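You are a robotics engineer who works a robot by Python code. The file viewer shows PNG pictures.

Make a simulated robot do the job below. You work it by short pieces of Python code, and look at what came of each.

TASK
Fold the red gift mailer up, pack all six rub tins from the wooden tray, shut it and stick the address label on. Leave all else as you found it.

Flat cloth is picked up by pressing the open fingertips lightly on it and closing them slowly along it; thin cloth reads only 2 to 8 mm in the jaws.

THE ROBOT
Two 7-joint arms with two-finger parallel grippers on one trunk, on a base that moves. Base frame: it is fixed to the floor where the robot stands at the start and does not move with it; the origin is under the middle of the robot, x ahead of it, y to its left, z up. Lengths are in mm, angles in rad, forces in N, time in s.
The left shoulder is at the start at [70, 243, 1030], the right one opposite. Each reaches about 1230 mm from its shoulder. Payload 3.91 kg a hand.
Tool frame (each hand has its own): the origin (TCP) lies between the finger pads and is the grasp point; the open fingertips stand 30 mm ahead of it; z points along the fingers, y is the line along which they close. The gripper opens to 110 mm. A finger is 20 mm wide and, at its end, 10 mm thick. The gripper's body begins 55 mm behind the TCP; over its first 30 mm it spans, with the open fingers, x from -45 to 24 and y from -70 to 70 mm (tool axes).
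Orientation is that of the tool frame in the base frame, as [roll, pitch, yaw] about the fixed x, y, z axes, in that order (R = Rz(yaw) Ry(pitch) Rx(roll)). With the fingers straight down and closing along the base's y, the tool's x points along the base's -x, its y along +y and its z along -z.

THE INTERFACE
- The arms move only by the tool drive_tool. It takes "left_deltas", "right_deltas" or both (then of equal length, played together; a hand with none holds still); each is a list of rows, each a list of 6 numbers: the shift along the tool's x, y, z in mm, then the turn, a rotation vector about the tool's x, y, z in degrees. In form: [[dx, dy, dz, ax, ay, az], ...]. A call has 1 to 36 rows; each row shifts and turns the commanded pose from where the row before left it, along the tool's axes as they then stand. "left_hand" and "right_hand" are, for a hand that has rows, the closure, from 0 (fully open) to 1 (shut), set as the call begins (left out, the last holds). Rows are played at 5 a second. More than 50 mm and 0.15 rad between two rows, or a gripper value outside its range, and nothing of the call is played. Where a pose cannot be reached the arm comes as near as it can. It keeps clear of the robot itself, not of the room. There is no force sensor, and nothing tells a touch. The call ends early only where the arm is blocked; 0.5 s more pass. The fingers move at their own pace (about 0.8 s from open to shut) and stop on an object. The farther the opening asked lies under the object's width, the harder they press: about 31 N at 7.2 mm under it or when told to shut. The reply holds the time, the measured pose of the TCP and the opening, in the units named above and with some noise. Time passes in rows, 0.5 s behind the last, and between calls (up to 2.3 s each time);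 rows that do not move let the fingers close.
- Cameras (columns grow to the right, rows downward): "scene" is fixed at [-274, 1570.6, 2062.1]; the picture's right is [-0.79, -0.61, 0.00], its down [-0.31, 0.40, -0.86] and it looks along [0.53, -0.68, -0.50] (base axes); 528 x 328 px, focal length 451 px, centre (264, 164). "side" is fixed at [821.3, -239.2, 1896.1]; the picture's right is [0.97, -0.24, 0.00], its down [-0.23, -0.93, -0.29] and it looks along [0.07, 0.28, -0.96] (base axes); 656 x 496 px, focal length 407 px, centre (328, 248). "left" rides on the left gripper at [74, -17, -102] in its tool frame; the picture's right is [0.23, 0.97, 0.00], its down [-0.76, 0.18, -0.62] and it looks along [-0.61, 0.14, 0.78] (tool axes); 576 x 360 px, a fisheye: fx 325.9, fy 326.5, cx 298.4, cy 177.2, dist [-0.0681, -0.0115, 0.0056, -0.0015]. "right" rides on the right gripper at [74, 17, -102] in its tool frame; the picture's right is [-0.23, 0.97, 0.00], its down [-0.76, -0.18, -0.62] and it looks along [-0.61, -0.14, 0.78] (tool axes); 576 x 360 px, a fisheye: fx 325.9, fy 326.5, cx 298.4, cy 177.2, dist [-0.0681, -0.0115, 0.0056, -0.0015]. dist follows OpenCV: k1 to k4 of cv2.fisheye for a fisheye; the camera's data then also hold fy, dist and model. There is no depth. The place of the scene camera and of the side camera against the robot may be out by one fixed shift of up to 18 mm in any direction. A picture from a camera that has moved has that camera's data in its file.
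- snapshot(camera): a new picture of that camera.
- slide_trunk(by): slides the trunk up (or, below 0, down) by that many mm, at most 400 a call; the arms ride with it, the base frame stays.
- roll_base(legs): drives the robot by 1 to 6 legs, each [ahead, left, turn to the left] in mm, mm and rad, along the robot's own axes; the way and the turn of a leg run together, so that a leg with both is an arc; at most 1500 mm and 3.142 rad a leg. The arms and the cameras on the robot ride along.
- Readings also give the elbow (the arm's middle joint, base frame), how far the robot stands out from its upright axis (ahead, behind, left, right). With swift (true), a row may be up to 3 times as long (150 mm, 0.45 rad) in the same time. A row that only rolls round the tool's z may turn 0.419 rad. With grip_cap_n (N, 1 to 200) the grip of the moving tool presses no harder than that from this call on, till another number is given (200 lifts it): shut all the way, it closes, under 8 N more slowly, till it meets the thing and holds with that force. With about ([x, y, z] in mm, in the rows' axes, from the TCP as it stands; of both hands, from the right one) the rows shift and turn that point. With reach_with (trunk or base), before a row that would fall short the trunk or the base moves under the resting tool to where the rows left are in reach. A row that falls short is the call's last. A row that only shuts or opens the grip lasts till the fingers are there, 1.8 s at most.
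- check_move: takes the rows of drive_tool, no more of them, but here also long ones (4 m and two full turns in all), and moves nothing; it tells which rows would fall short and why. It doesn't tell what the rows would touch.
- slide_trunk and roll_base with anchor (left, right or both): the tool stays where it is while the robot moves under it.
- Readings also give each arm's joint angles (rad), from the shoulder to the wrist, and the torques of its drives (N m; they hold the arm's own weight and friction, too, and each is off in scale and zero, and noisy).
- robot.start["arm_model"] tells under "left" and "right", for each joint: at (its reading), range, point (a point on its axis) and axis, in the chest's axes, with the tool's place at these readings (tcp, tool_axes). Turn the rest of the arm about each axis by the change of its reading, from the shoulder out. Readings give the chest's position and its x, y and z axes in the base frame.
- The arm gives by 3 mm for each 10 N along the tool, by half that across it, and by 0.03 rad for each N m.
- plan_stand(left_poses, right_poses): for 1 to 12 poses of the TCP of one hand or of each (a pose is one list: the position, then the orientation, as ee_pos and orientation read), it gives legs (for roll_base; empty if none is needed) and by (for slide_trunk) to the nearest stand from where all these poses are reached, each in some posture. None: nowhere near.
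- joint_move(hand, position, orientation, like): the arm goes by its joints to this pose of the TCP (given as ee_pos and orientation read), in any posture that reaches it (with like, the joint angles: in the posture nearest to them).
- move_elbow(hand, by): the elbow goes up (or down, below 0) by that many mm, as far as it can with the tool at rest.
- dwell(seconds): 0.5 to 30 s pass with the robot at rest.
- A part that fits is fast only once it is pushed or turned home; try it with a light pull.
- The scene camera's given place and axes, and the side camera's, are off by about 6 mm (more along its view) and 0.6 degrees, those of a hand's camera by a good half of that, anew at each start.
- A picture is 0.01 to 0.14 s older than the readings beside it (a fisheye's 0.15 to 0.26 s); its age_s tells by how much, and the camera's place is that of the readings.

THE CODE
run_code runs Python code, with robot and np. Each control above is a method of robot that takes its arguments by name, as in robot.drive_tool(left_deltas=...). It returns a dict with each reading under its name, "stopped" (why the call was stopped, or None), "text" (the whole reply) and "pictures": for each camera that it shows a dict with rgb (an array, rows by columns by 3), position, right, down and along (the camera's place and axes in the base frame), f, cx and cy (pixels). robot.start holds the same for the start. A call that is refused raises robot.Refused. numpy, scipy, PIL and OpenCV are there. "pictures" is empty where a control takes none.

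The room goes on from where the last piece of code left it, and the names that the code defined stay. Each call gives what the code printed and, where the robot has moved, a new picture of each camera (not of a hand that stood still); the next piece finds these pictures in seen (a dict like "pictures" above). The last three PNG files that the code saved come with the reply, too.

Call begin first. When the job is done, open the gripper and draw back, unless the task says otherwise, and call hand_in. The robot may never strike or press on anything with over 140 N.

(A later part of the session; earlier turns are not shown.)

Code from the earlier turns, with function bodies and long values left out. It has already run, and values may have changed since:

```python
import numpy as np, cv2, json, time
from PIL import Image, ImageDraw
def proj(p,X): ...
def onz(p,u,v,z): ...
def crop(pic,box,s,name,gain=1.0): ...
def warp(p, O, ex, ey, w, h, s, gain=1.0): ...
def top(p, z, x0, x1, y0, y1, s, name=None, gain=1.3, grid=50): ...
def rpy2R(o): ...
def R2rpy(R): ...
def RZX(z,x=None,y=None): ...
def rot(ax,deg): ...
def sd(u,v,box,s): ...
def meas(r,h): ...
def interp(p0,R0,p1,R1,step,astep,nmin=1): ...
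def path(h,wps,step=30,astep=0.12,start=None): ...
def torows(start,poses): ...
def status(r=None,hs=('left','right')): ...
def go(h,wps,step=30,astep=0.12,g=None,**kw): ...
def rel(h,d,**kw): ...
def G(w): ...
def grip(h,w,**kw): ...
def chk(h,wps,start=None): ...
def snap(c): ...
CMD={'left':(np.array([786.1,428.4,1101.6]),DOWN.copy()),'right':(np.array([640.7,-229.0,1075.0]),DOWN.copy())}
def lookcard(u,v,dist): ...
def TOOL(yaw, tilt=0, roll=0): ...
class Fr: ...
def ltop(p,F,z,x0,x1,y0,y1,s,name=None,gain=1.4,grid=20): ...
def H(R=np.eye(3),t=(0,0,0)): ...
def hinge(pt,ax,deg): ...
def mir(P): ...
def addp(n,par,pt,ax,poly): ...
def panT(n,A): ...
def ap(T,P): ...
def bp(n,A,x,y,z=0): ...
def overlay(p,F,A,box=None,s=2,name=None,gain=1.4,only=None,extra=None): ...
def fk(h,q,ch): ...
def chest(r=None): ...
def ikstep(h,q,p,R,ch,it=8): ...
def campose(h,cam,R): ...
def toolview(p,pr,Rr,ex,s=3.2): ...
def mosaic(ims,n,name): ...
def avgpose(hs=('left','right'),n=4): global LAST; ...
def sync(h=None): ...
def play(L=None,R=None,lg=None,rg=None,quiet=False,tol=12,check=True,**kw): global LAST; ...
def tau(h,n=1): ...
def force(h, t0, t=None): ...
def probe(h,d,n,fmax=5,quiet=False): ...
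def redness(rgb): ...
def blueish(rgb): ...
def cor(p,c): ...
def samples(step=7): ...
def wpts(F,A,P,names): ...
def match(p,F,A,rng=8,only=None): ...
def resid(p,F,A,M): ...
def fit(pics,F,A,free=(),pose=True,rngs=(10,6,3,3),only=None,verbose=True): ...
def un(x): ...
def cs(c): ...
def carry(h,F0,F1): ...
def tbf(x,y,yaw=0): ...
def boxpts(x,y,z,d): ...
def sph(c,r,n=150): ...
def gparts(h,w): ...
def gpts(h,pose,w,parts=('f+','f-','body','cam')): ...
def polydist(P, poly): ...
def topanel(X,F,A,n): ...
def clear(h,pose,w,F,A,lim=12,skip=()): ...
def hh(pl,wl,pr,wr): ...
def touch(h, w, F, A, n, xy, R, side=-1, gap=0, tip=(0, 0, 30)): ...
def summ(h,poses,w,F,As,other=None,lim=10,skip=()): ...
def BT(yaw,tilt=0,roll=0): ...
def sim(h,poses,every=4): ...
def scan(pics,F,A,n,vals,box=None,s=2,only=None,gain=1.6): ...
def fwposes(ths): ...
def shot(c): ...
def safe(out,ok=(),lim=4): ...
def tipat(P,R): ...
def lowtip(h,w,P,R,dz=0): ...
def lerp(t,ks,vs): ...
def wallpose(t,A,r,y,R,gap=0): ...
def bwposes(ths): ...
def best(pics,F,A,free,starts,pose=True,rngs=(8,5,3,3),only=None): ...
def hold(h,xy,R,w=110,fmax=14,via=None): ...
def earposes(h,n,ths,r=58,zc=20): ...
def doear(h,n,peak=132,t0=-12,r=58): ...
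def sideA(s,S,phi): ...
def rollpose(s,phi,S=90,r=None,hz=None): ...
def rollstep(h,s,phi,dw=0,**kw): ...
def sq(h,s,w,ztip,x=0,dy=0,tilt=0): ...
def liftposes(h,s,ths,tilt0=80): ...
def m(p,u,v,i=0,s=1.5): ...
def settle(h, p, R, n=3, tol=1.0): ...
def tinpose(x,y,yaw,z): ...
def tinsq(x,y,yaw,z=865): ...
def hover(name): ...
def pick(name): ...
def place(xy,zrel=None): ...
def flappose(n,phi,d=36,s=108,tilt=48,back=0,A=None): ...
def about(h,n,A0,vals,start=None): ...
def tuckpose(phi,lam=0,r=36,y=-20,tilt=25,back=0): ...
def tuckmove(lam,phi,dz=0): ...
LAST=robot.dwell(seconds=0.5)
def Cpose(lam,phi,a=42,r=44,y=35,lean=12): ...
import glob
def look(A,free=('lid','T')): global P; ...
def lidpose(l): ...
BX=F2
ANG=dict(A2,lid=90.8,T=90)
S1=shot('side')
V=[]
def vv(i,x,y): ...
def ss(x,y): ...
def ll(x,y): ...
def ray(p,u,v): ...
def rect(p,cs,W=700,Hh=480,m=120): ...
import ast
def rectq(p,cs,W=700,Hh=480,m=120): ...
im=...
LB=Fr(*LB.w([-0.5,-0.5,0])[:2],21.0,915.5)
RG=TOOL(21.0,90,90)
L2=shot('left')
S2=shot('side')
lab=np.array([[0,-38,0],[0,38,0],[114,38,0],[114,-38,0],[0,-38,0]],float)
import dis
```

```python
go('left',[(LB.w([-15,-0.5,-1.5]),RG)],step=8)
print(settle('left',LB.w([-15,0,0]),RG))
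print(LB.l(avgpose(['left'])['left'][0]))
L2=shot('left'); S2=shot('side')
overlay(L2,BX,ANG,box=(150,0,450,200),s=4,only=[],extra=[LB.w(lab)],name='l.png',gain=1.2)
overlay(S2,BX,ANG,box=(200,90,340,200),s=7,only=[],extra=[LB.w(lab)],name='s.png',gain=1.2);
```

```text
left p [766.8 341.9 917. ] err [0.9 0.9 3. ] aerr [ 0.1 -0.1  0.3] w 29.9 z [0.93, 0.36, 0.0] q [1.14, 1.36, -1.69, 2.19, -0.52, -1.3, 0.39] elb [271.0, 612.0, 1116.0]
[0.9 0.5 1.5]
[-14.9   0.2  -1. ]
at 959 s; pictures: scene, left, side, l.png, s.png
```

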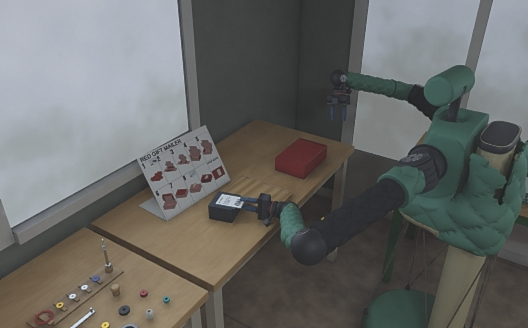

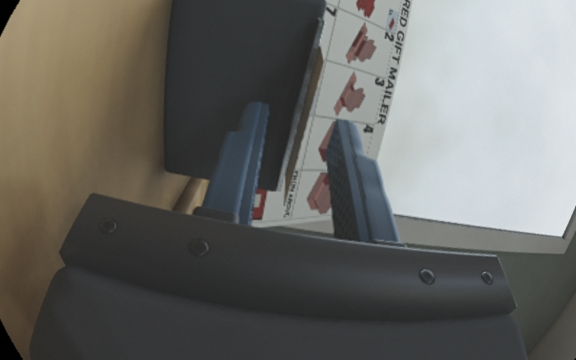

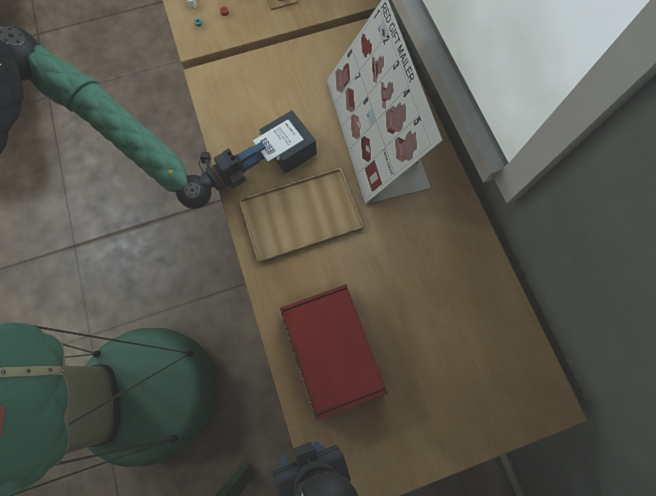

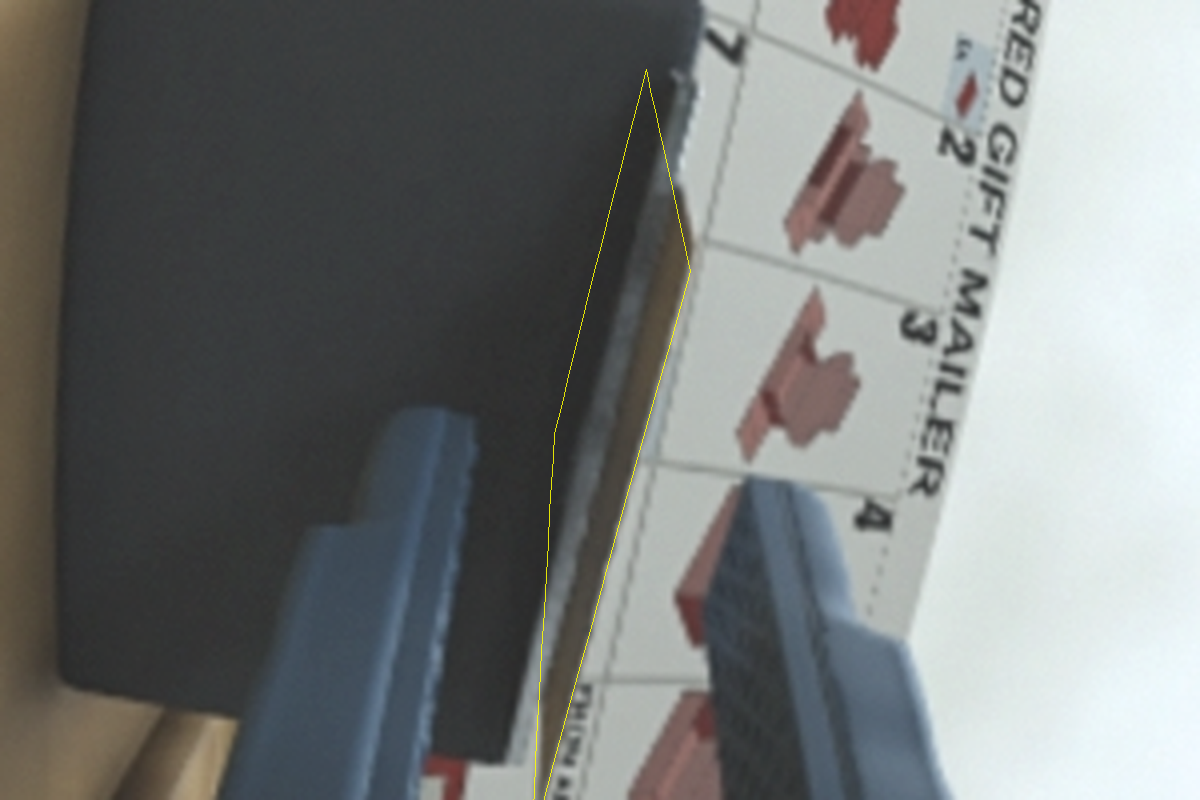

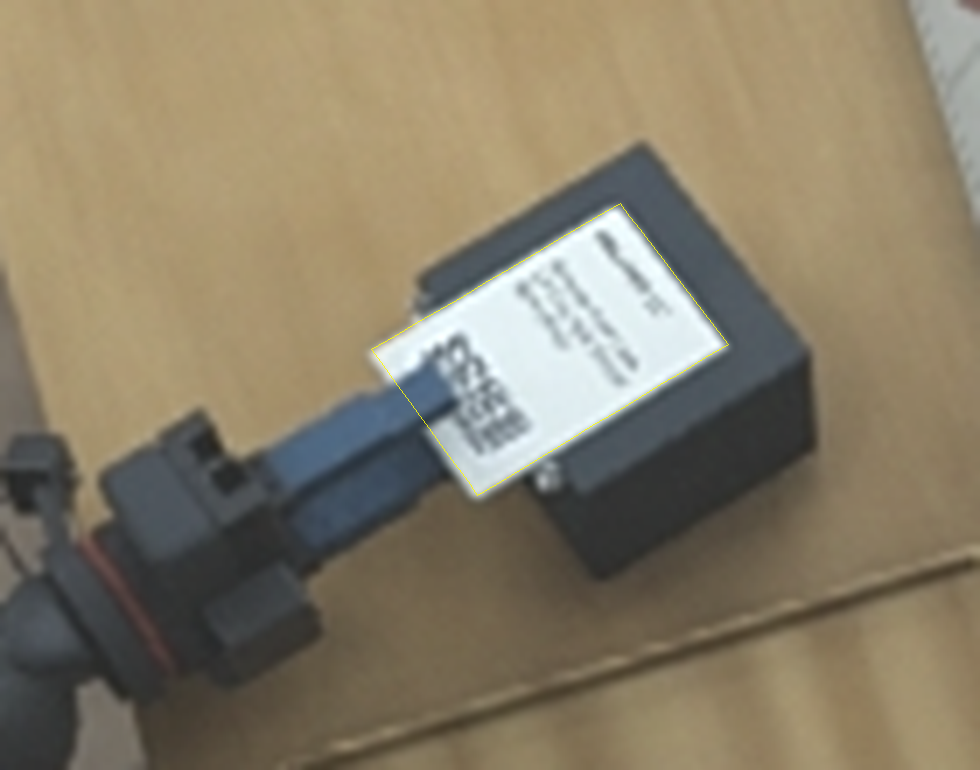

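```python
rel('left',LB.R@np.array([1.5,0,1.0]),quiet=True)
grip('left',12,quiet=True); 
grip('left',0,grip_cap_n=200)
robot.dwell(seconds=0.5)
GP=avgpose(['left'])['left']; print(LB.l(GP[0]),LAST['left_width'])
L2=shot('left'); S2=shot('side')
overlay(L2,BX,ANG,box=(150,0,450,200),s=4,only=[],extra=[LB.w(lab)],name='l.png',gain=1.2)
overlay(S2,BX,ANG,box=(200,90,340,200),s=7,only=[],extra=[LB.w(lab)],name='s.png',gain=1.2);
```

```text
left p [767.  342.2 914.4] err [0.6 1.2 0.9] aerr [ 0.1 -0.   0.3] w 0.1 z [0.93, 0.36, 0.0] q [1.14, 1.36, -1.68, 2.19, -0.52, -1.3, 0.39] elb [273.0, 610.0, 1116.0]
[-13.5   0.2  -1.1] 0.1
at 964 s; pictures: scene, left, side, l.png, s.png
```

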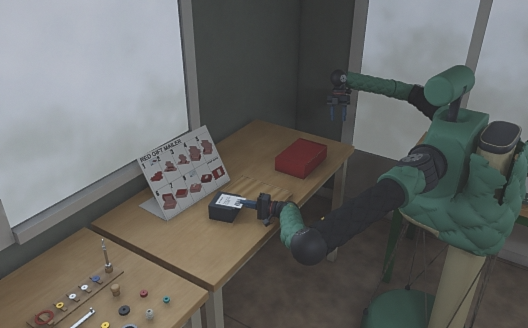

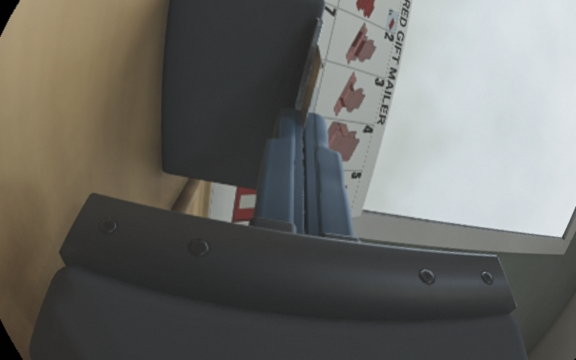

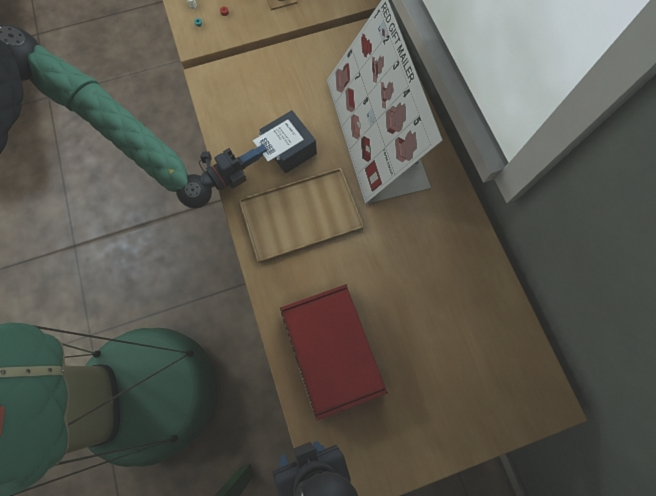

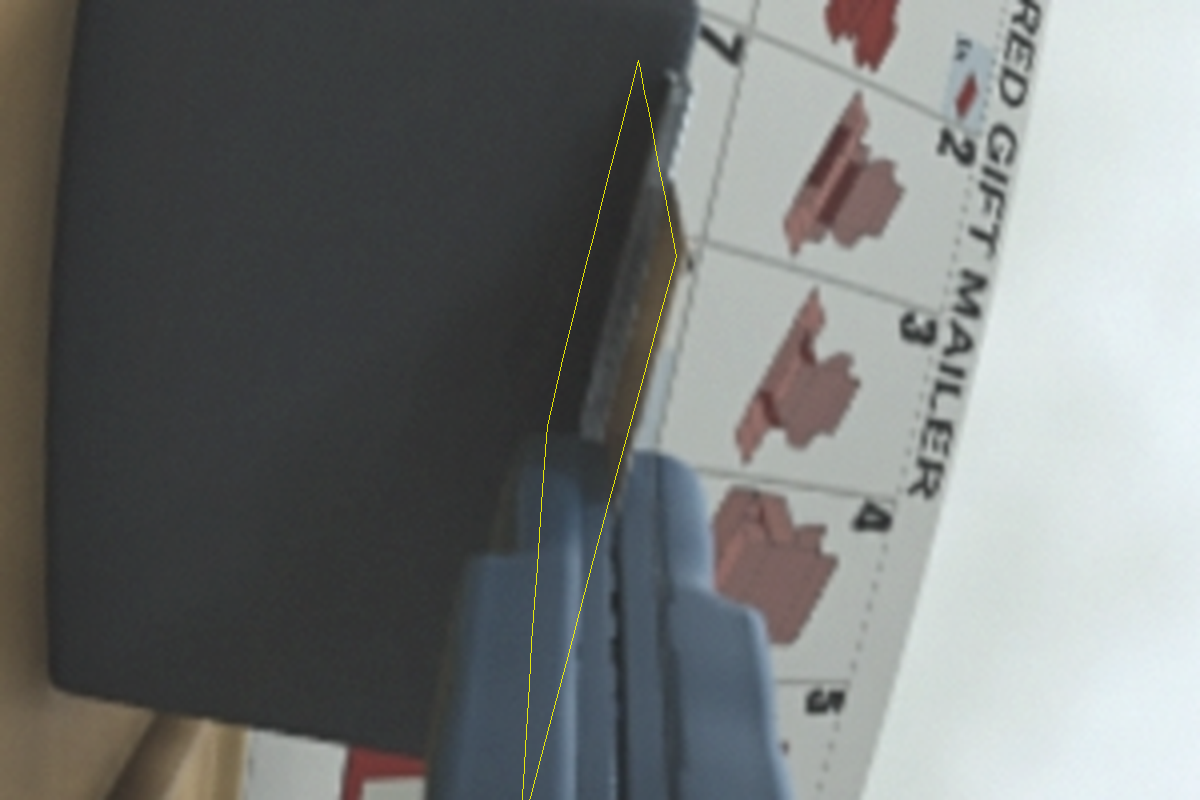

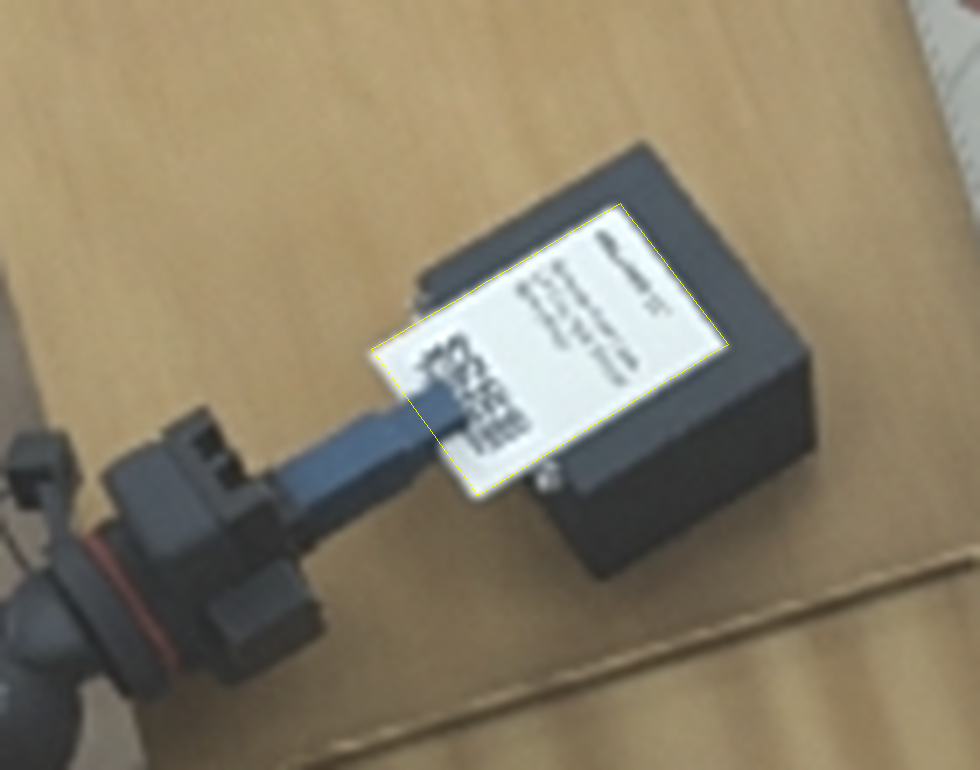

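```python
LT=(LB.w(lab)-GP[0])@GP[1]; LT[:,1]=0; print(LT)
f=probe('left',LB.R@np.array([-2,0,1.0]),7,fmax=6)
def labw(pose=None):
    p,R=pose or meas(LAST,'left'); return LT@R.T+p
L2=shot('left'); S2=shot('side')
overlay(L2,BX,ANG,box=(150,0,450,200),s=4,only=[],extra=[labw()],name='l.png',gain=1.2)
overlay(S2,BX,ANG,box=(200,90,340,200),s=7,only=[],extra=[labw()],name='s.png',gain=1.2);
```

```text
[[-38.3   0.   13.3]
 [ 37.7   0.   13.8]
 [ 37.1   0.  127.8]
 [-38.9   0.  127.3]
 [-38.3   0.   13.3]]
[764.5 340.3 914.5] [ 0.1 -1.2  1.8] F [ 0.7  0.4 -2.5]
[762.7 339.6 915.5] [0.9 1.4 1.2] F [ 1.1  1.  -3.1]
[760.8 338.9 916.5] [0.1 0.9 0.9] F [ 2.1  0.7 -2.8]
[758.9 338.2 917.5] [-0.1  0.6  1.7] F [ 2.   1.3 -2.5]
[757.1 337.4 918.5] [0.8 0.1 2.7] F [-0.6  0.3 -2.7]
[755.2 336.7 919.5] [-0.1  0.4  3.3] F [ 1.  1. -2.]
[753.3 336.  920.5] [-1.3  1.   2. ] F [ 3.5  1.2 -2.7]
at 969 s; pictures: scene, left, side, l.png, s.png
```

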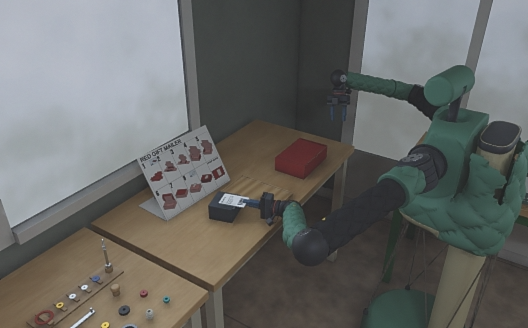

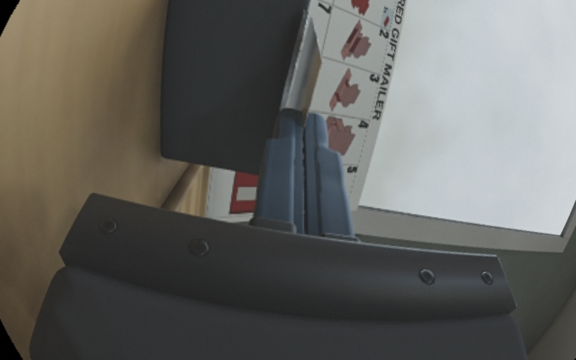

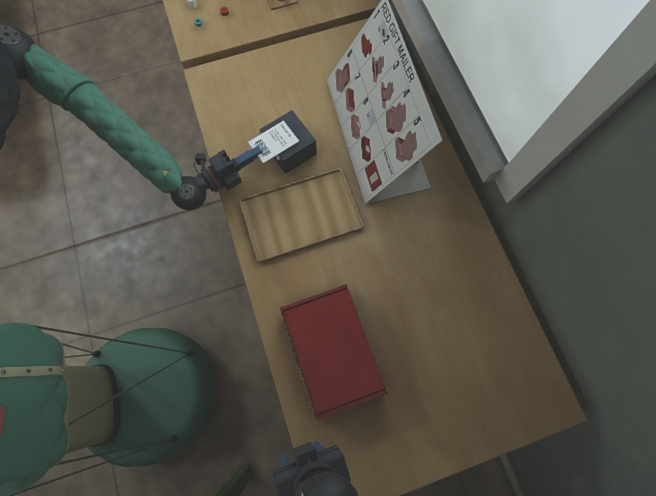

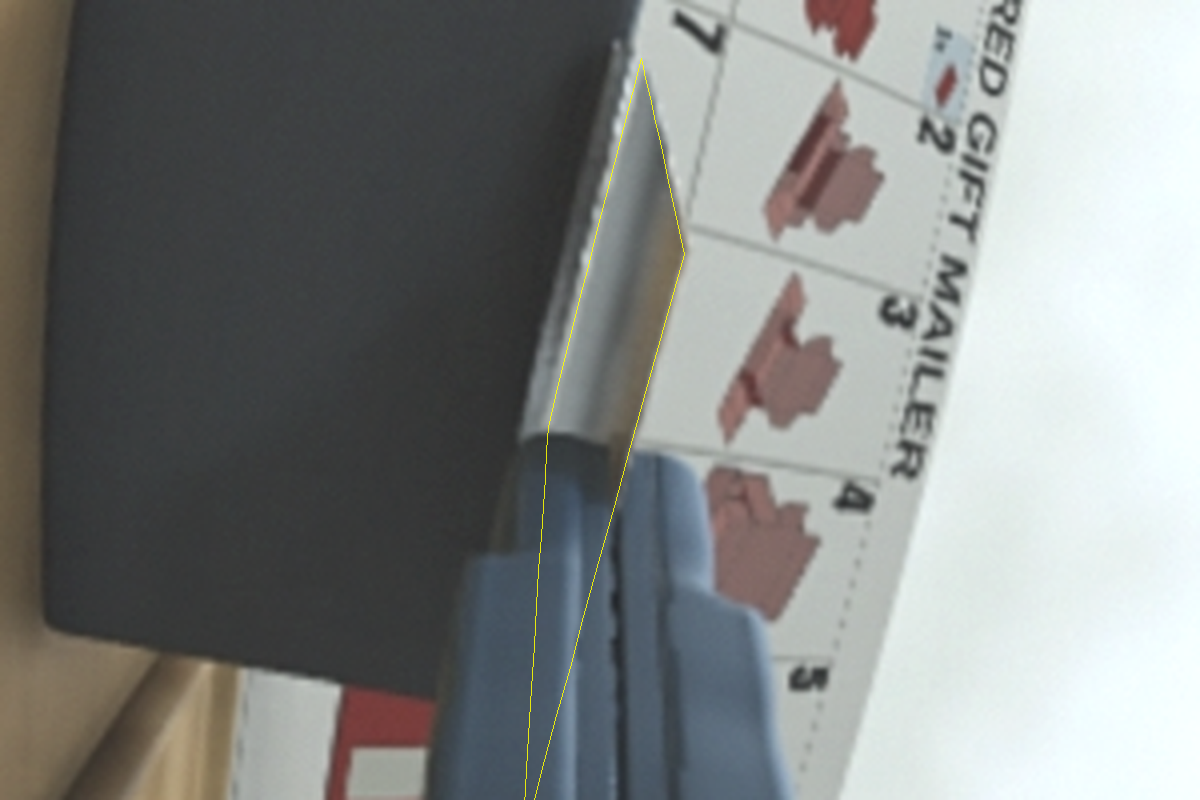

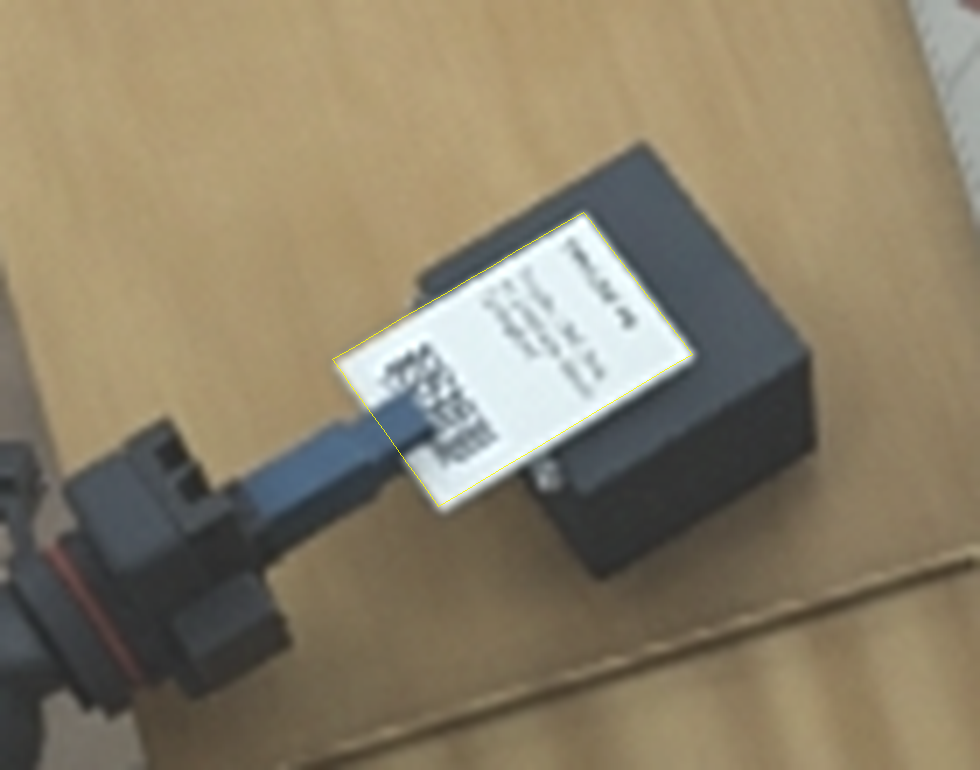

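```python
rel('left',LB.R@np.array([-10,0,50.]),step=10)
TH=8.0
def labpose(dz,xf=56.0,y=-19.0,th=TH):
    # far edge of the label over box point (xf,y), dz above z=76
    R=BT(0,90-th,90)
    # small in-plane skew of the label in the hand
    ax=(LT[2]+LT[3]-LT[0]-LT[1]); sk=np.degrees(np.arctan2(ax[0],ax[2])); R=R@rot([0,1,0],-sk)
    far=(LT[2]+LT[3])/2
    return BX.w([xf,y,76+dz])-R@far,R
ph=labpose(40); print(BX.l(labw(ph)))
W=[(np.array([790,200,990.]),TOOL(15,85,90)),(np.array([800,0,990.]),TOOL(10,83,90)),ph]
sim('left',path('left',W+[labpose(0)]),3); chk('left',W+[labpose(0)])
print(clear('left',labpose(0),0,BX,ANG,15), hh(labpose(0),0,CMD['right'],52))
```

```text
left p [742.1 332.5 972.7] err [-1.9  0.1  2.2] aerr [0.  0.1 0.3] w 0.1 z [0.93, 0.36, -0.0] q [1.16, 1.42, -1.63, 2.3, -0.45, -1.31, 0.31] elb [246.0, 620.0, 1133.0]
[[-56.9 -57.  131.9]
 [-56.9  19.  131.9]
 [ 56.   19.  116. ]
 [ 56.  -57.  116. ]
 [-56.9 -57.  131.9]]
0 [1.17, 1.37, -1.62, 2.28, -0.41, -1.32, 0.28] 0 0 elb [ 275.  615. 1124.] wr [575. 242. 978.]
3 [1.21, 1.23, -1.6, 2.29, -0.3, -1.36, 0.18] 0 0 elb [ 342.  590. 1106.] wr [599. 174. 999.]
6 [1.23, 1.08, -1.59, 2.29, -0.25, -1.46, 0.12] 0 0 elb [ 412.  552. 1086.] wr [ 609.   98. 1008.]
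9 [1.24, 0.92, -1.59, 2.27, -0.23, -1.56, 0.08] 0 0 elb [ 479.  499. 1064.] wr [ 612.   20. 1011.]
12 [1.24, 0.75, -1.59, 2.24, -0.21, -1.66, 0.05] 0 0 elb [ 538.  435. 1044.] wr [ 610.  -59. 1012.]
15 [1.23, 0.59, -1.6, 2.2, -0.22, -1.75, 0.03] 0 0 elb [ 584.  362. 1024.] wr [ 599. -138. 1008.]
18 [1.22, 0.43, -1.6, 2.13, -0.23, -1.81, 0.01] 0 0 elb [ 618.  283. 1008.] wr [ 587. -216. 1004.]
21 [1.18, 0.37, -1.64, 2.07, -0.27, -1.81, 0.05] 0 0 elb [618. 256. 985.] wr [ 583. -242.  963.]
left every row is in reach
{'f+:lid': 12.0, 'f-:F': 6.4, 'f-:lid': 1.8, 'f-:T': 7.1} 129.4
at 971 s; pictures: scene, left, side
```

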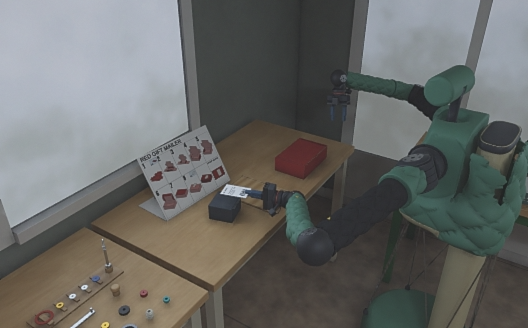

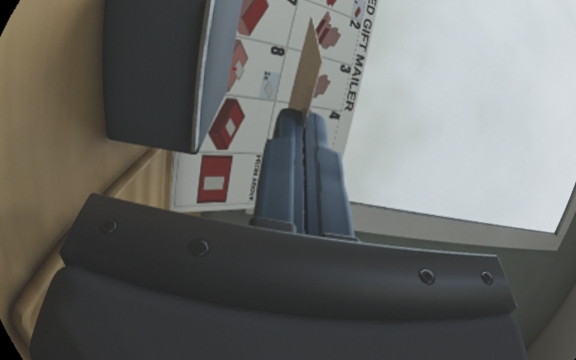

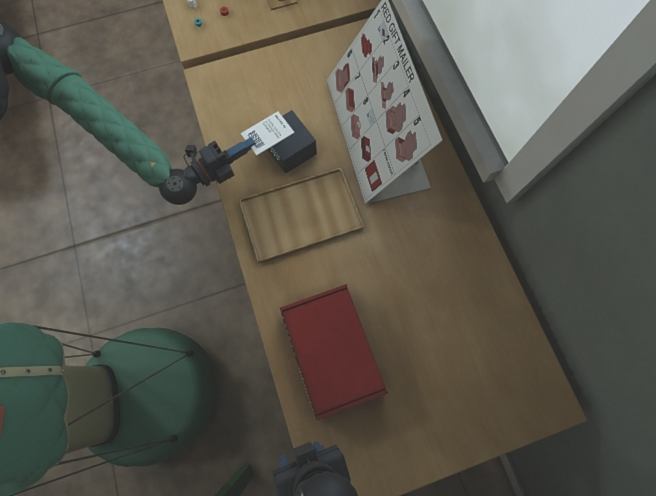

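```python
go('left',W,step=20)
print(settle('left',*ph))
S2=shot('side'); L2=shot('left'); R2=shot('right')
F2,A2=fit([S2,L2,R2],BX,ANG,free=('lid',))
tgt=np.array([[-58,-57,76],[-58,19,76],[56,19,76],[56,-57,76],[-58,-57,76]],float)
m=avgpose(['left'])['left']; print(BX.l(labw(m)))
overlay(S2,BX,ANG,box=(240,270,400,430),s=6,only=['lid'],extra=[labw(m),BX.w(tgt)],name='s.png',gain=1.2)
overlay(R2,BX,ANG,s=2,only=['lid'],extra=[labw(m)],name='r.png',gain=1.2)
overlay(L2,BX,ANG,s=2,only=['lid','F'],extra=[labw(m)],name='l.png',gain=1.2);
```

```text
left p [ 772.1 -225.4  977.2] err [ 1.7 -2.5  0.8] aerr [ 0.3 -0.2  0.1] w 0.1 z [0.99, 0.11, -0.13] q [1.22, 0.38, -1.61, 2.12, -0.24, -1.85, 0.01] elb [626.0, 257.0, 1010.0]
[ 1.6 -2.5  0.9]
fit [ 839.9 -201.     5.2] {'lid': 85.5} n [342, 39, 77] med 0.79
[[-57.3 -55.1 131.8]
 [-57.5  20.9 132.1]
 [ 55.4  21.2 116.8]
 [ 55.6 -54.8 116.4]
 [-57.3 -55.1 131.8]]
at 983 s; pictures: scene, left, side, s.png, r.png, l.png
```

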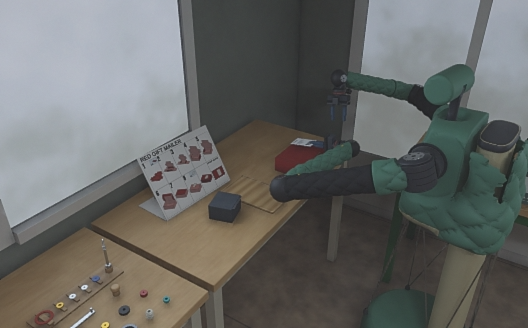

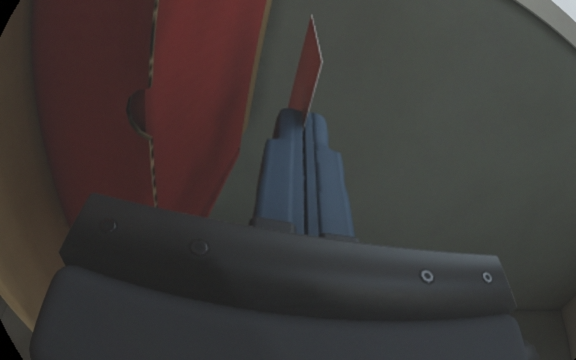

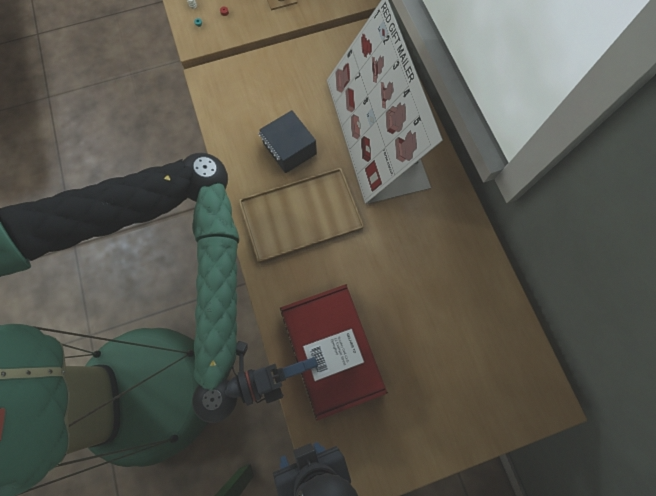

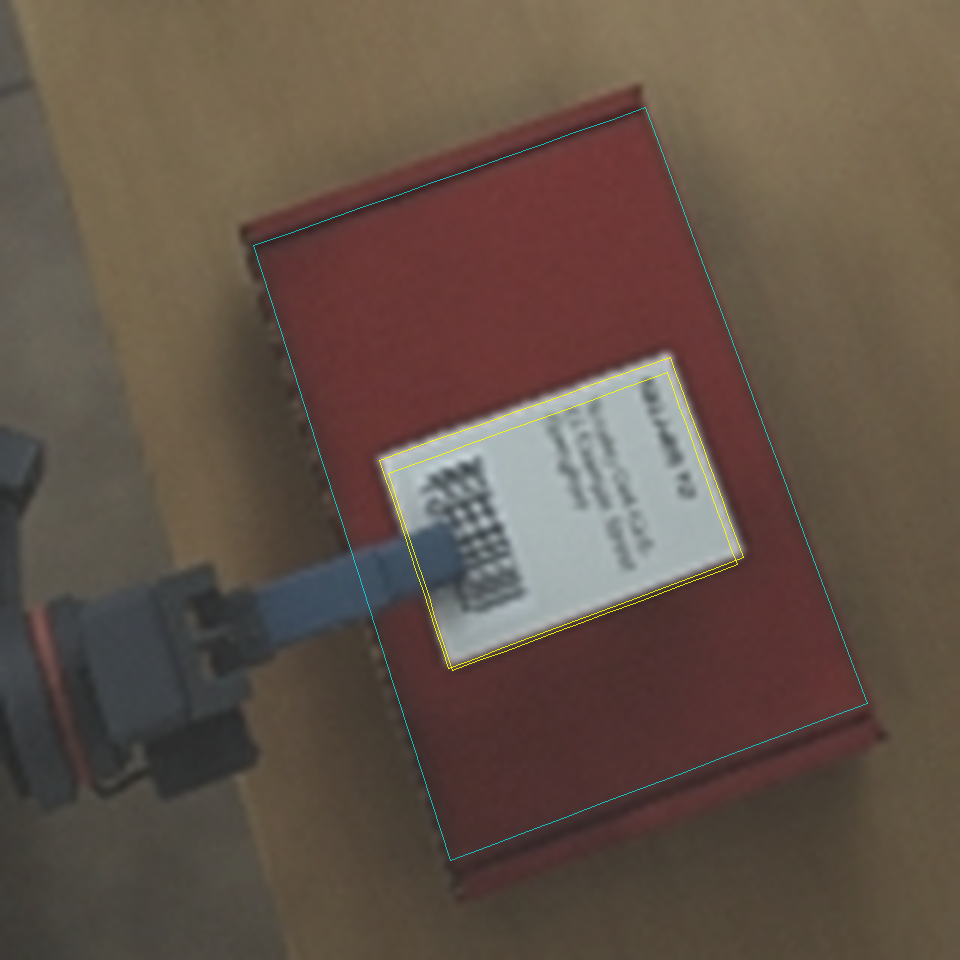

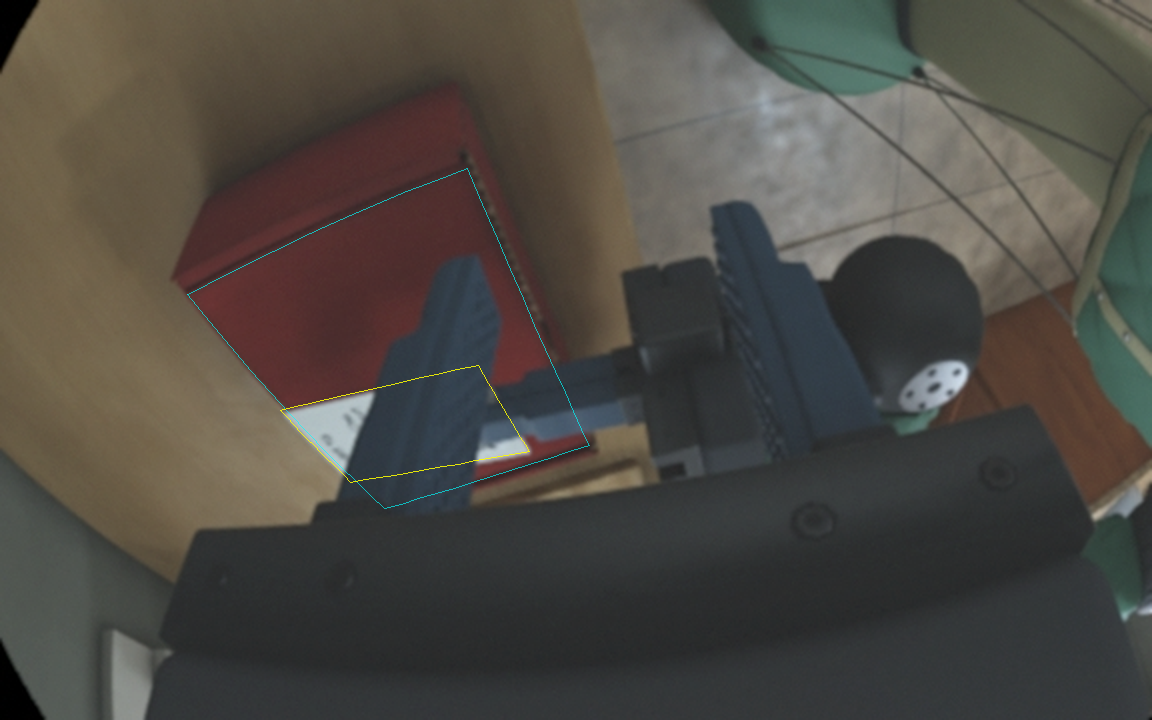

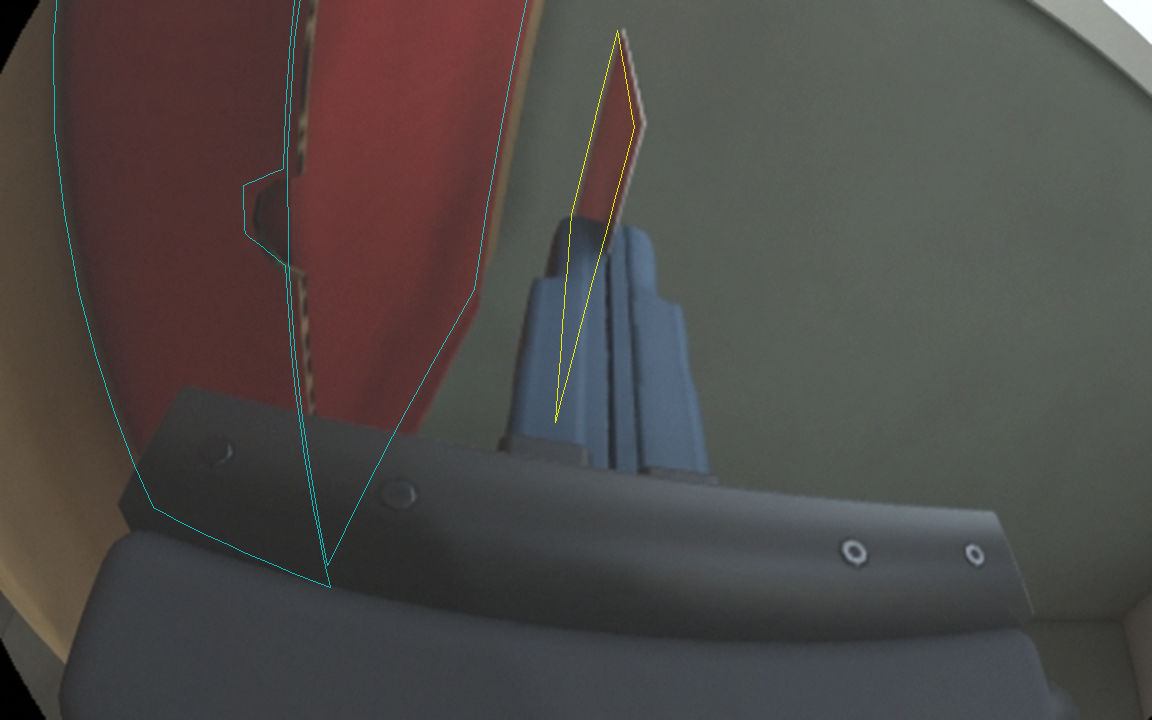

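```python
YL=-20.0
ph=labpose(8,y=YL)
m=avgpose(['left'])['left']; 
go('left',[(CMD['left'][0]+ph[0]-m[0],None)],step=6)
RP=BT(0,0,0)
pr=tipat(BX.w([53,YL,76+45]),RP); pr=pr if isinstance(pr,tuple) else (pr,RP)
W=[(np.array([820,-330,1080.]),BT(40,0,0)),(pr[0]+[0,0,50],RP),pr]
X=path('right',W); sim('right',X,3); print(min(hh(CMD['left'],0,x,52) for x in X)); chk('right',W)
```

```text
left p [ 770.3 -224.9  944. ] err [ 0.6 -1.7  0.6] aerr [ 0.3 -0.2  0. ] w 0.1 z [0.99, 0.1, -0.13] q [1.2, 0.38, -1.65, 2.1, -0.28, -1.84, 0.04] elb [624.0, 254.0, 993.0]
0 [1.39, 0.9, -1.17, 1.96, 1.8, -1.78, -0.45] 0 0 elb [ 503. -800. 1134.] wr [ 780. -407. 1273.]
3 [1.43, 0.85, -1.22, 1.92, 1.69, -1.77, -0.13] 0 0 elb [ 526. -779. 1143.] wr [ 795. -377. 1273.]
6 [1.47, 0.78, -1.27, 1.87, 1.59, -1.79, 0.19] 0 0 elb [ 552. -753. 1152.] wr [ 813. -342. 1271.]
9 [1.47, 0.67, -1.3, 1.78, 1.54, -1.79, 0.53] 0 0 elb [ 587. -707. 1151.] wr [ 844. -291. 1258.]
12 [1.47, 0.55, -1.33, 1.66, 1.49, -1.77, 0.88] 0 0 elb [ 622. -649. 1143.] wr [ 881. -232. 1240.]
15 [1.42, 0.51, -1.36, 1.62, 1.44, -1.71, 0.98] 0 0 elb [ 628. -631. 1117.] wr [ 893. -212. 1184.]
86.5
right every row is in reach
at 987 s; pictures: scene, left, side
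```

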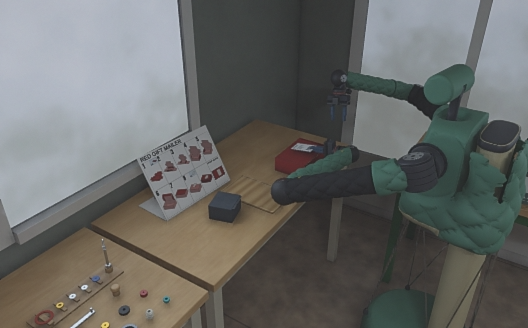

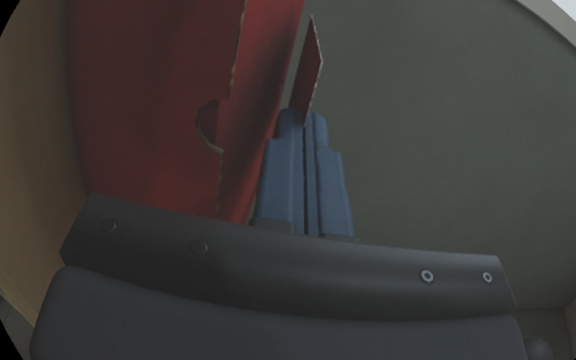

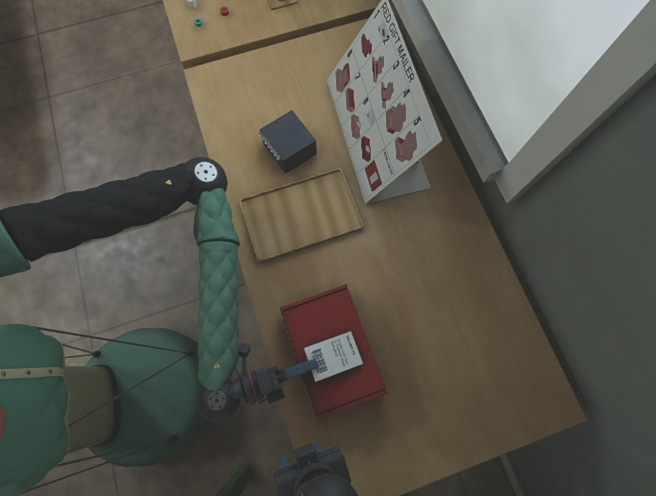

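```python
S2=shot('side')
a=ltop(S2,BX,80,-110,110,-150,150,4,gain=1.5,grid=20); a.save('s.png')
print(BX.l(labw(avgpose(['left'])['left'])))
go('right',W,g=1,step=20)
R2=shot('right')
a=ltop(R2,BX,80,-110,110,-150,150,4,gain=1.3,grid=20); a.save('r.png')
```

```text
[[-57.  -58.8  99.6]
 [-57.2  17.2  99.9]
 [ 55.8  17.6  84.6]
 [ 56.  -58.4  84.2]
 [-57.  -58.8  99.6]]
right p [ 893.6 -211.2  992.6] err [ 0.4  0.8 -1. ] aerr [-0.2 -0.3 -0. ] w 0.0 z [0.01, -0.0, -1.0] q [1.41, 0.52, -1.35, 1.65, 1.43, -1.72, 1.0] elb [621.0, -632.0, 1120.0]
at 994 s; pictures: scene, right, side, s.png, r.png
```

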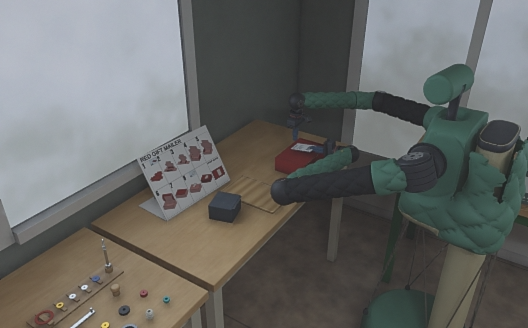

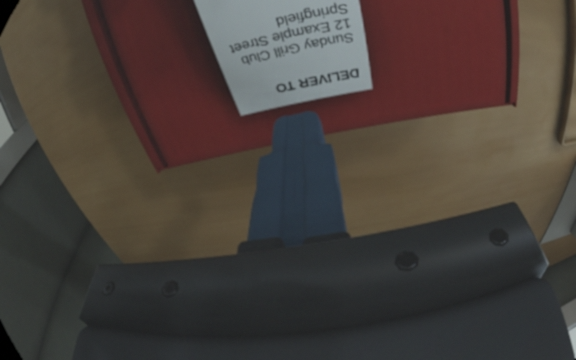

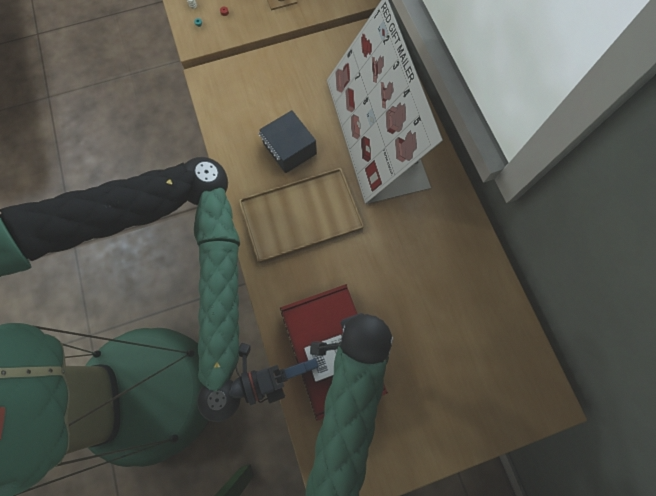

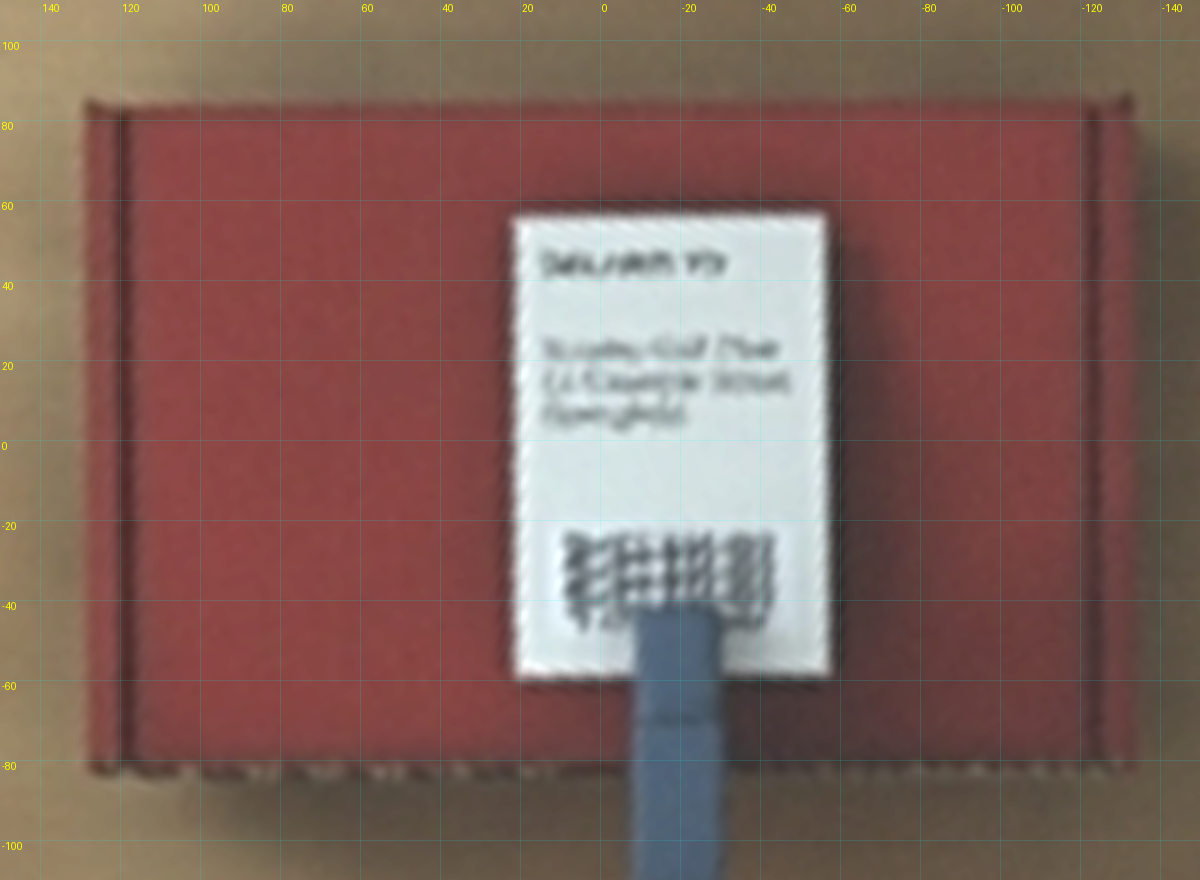

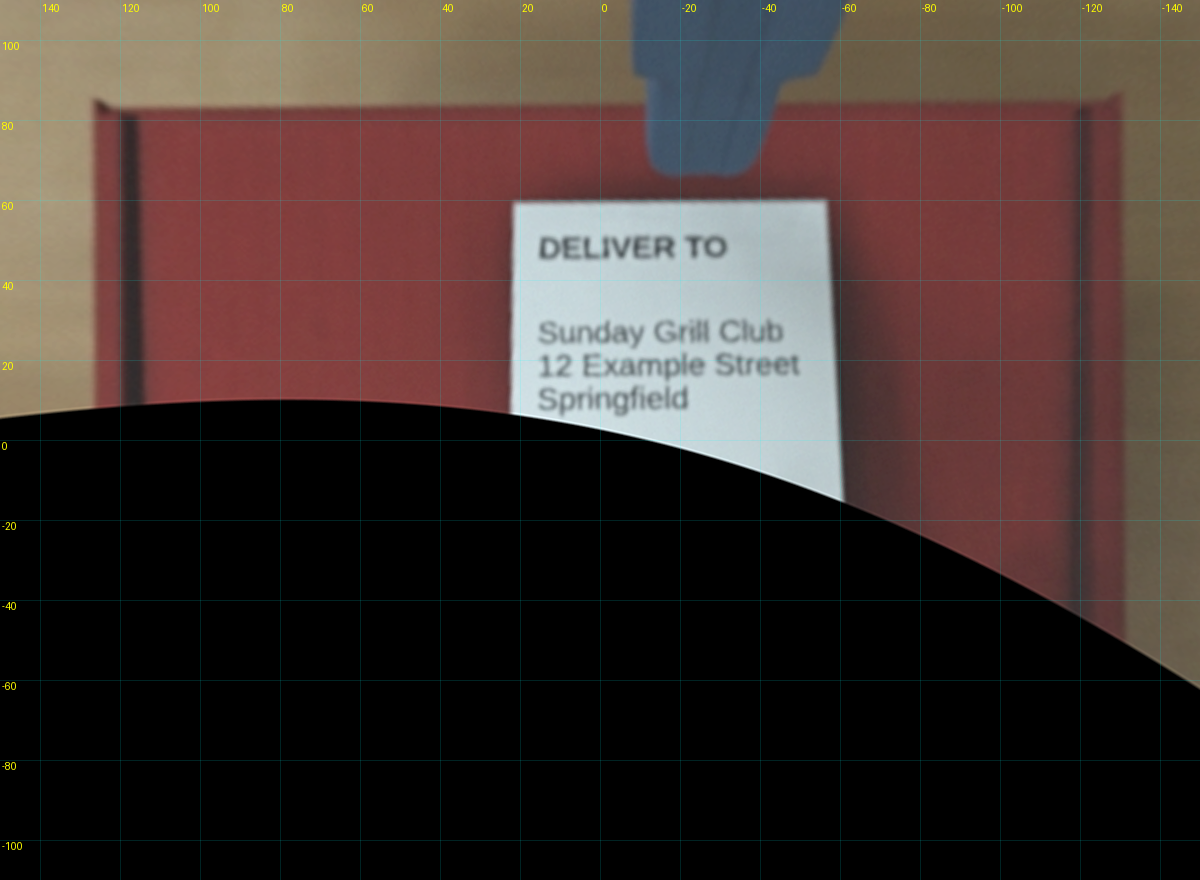

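```python
rel('left',BX.R@np.array([0.5,-3.5,-2]),quiet=True)
ims=[]
for dz in [0,-2,-2]:
    if dz: rel('left',[0,0,dz],quiet=True)
    m=avgpose(['left'],3)['left']; print(BX.l(labw(m))[2:4])
    L2=shot('left'); ims.append(np.array(overlay(L2,BX,ANG,box=(230,0,340,150),s=5,only=[],gain=1.6)))
mosaic(ims,3,'l.png')
R2=shot('right')
a=ltop(R2,BX,77,-30,110,-150,150,4,gain=1.3,grid=20); a.save('r.png')
```

```text
[[ 55.5  14.5  83.3]
 [ 55.6 -61.5  83. ]]
[[ 56.   16.1  82.2]
 [ 56.2 -59.9  81.8]]
[[ 55.1  15.2  79. ]
 [ 55.3 -60.8  78.6]]
at 1002 s; pictures: scene, left, side, l.png, r.png
```

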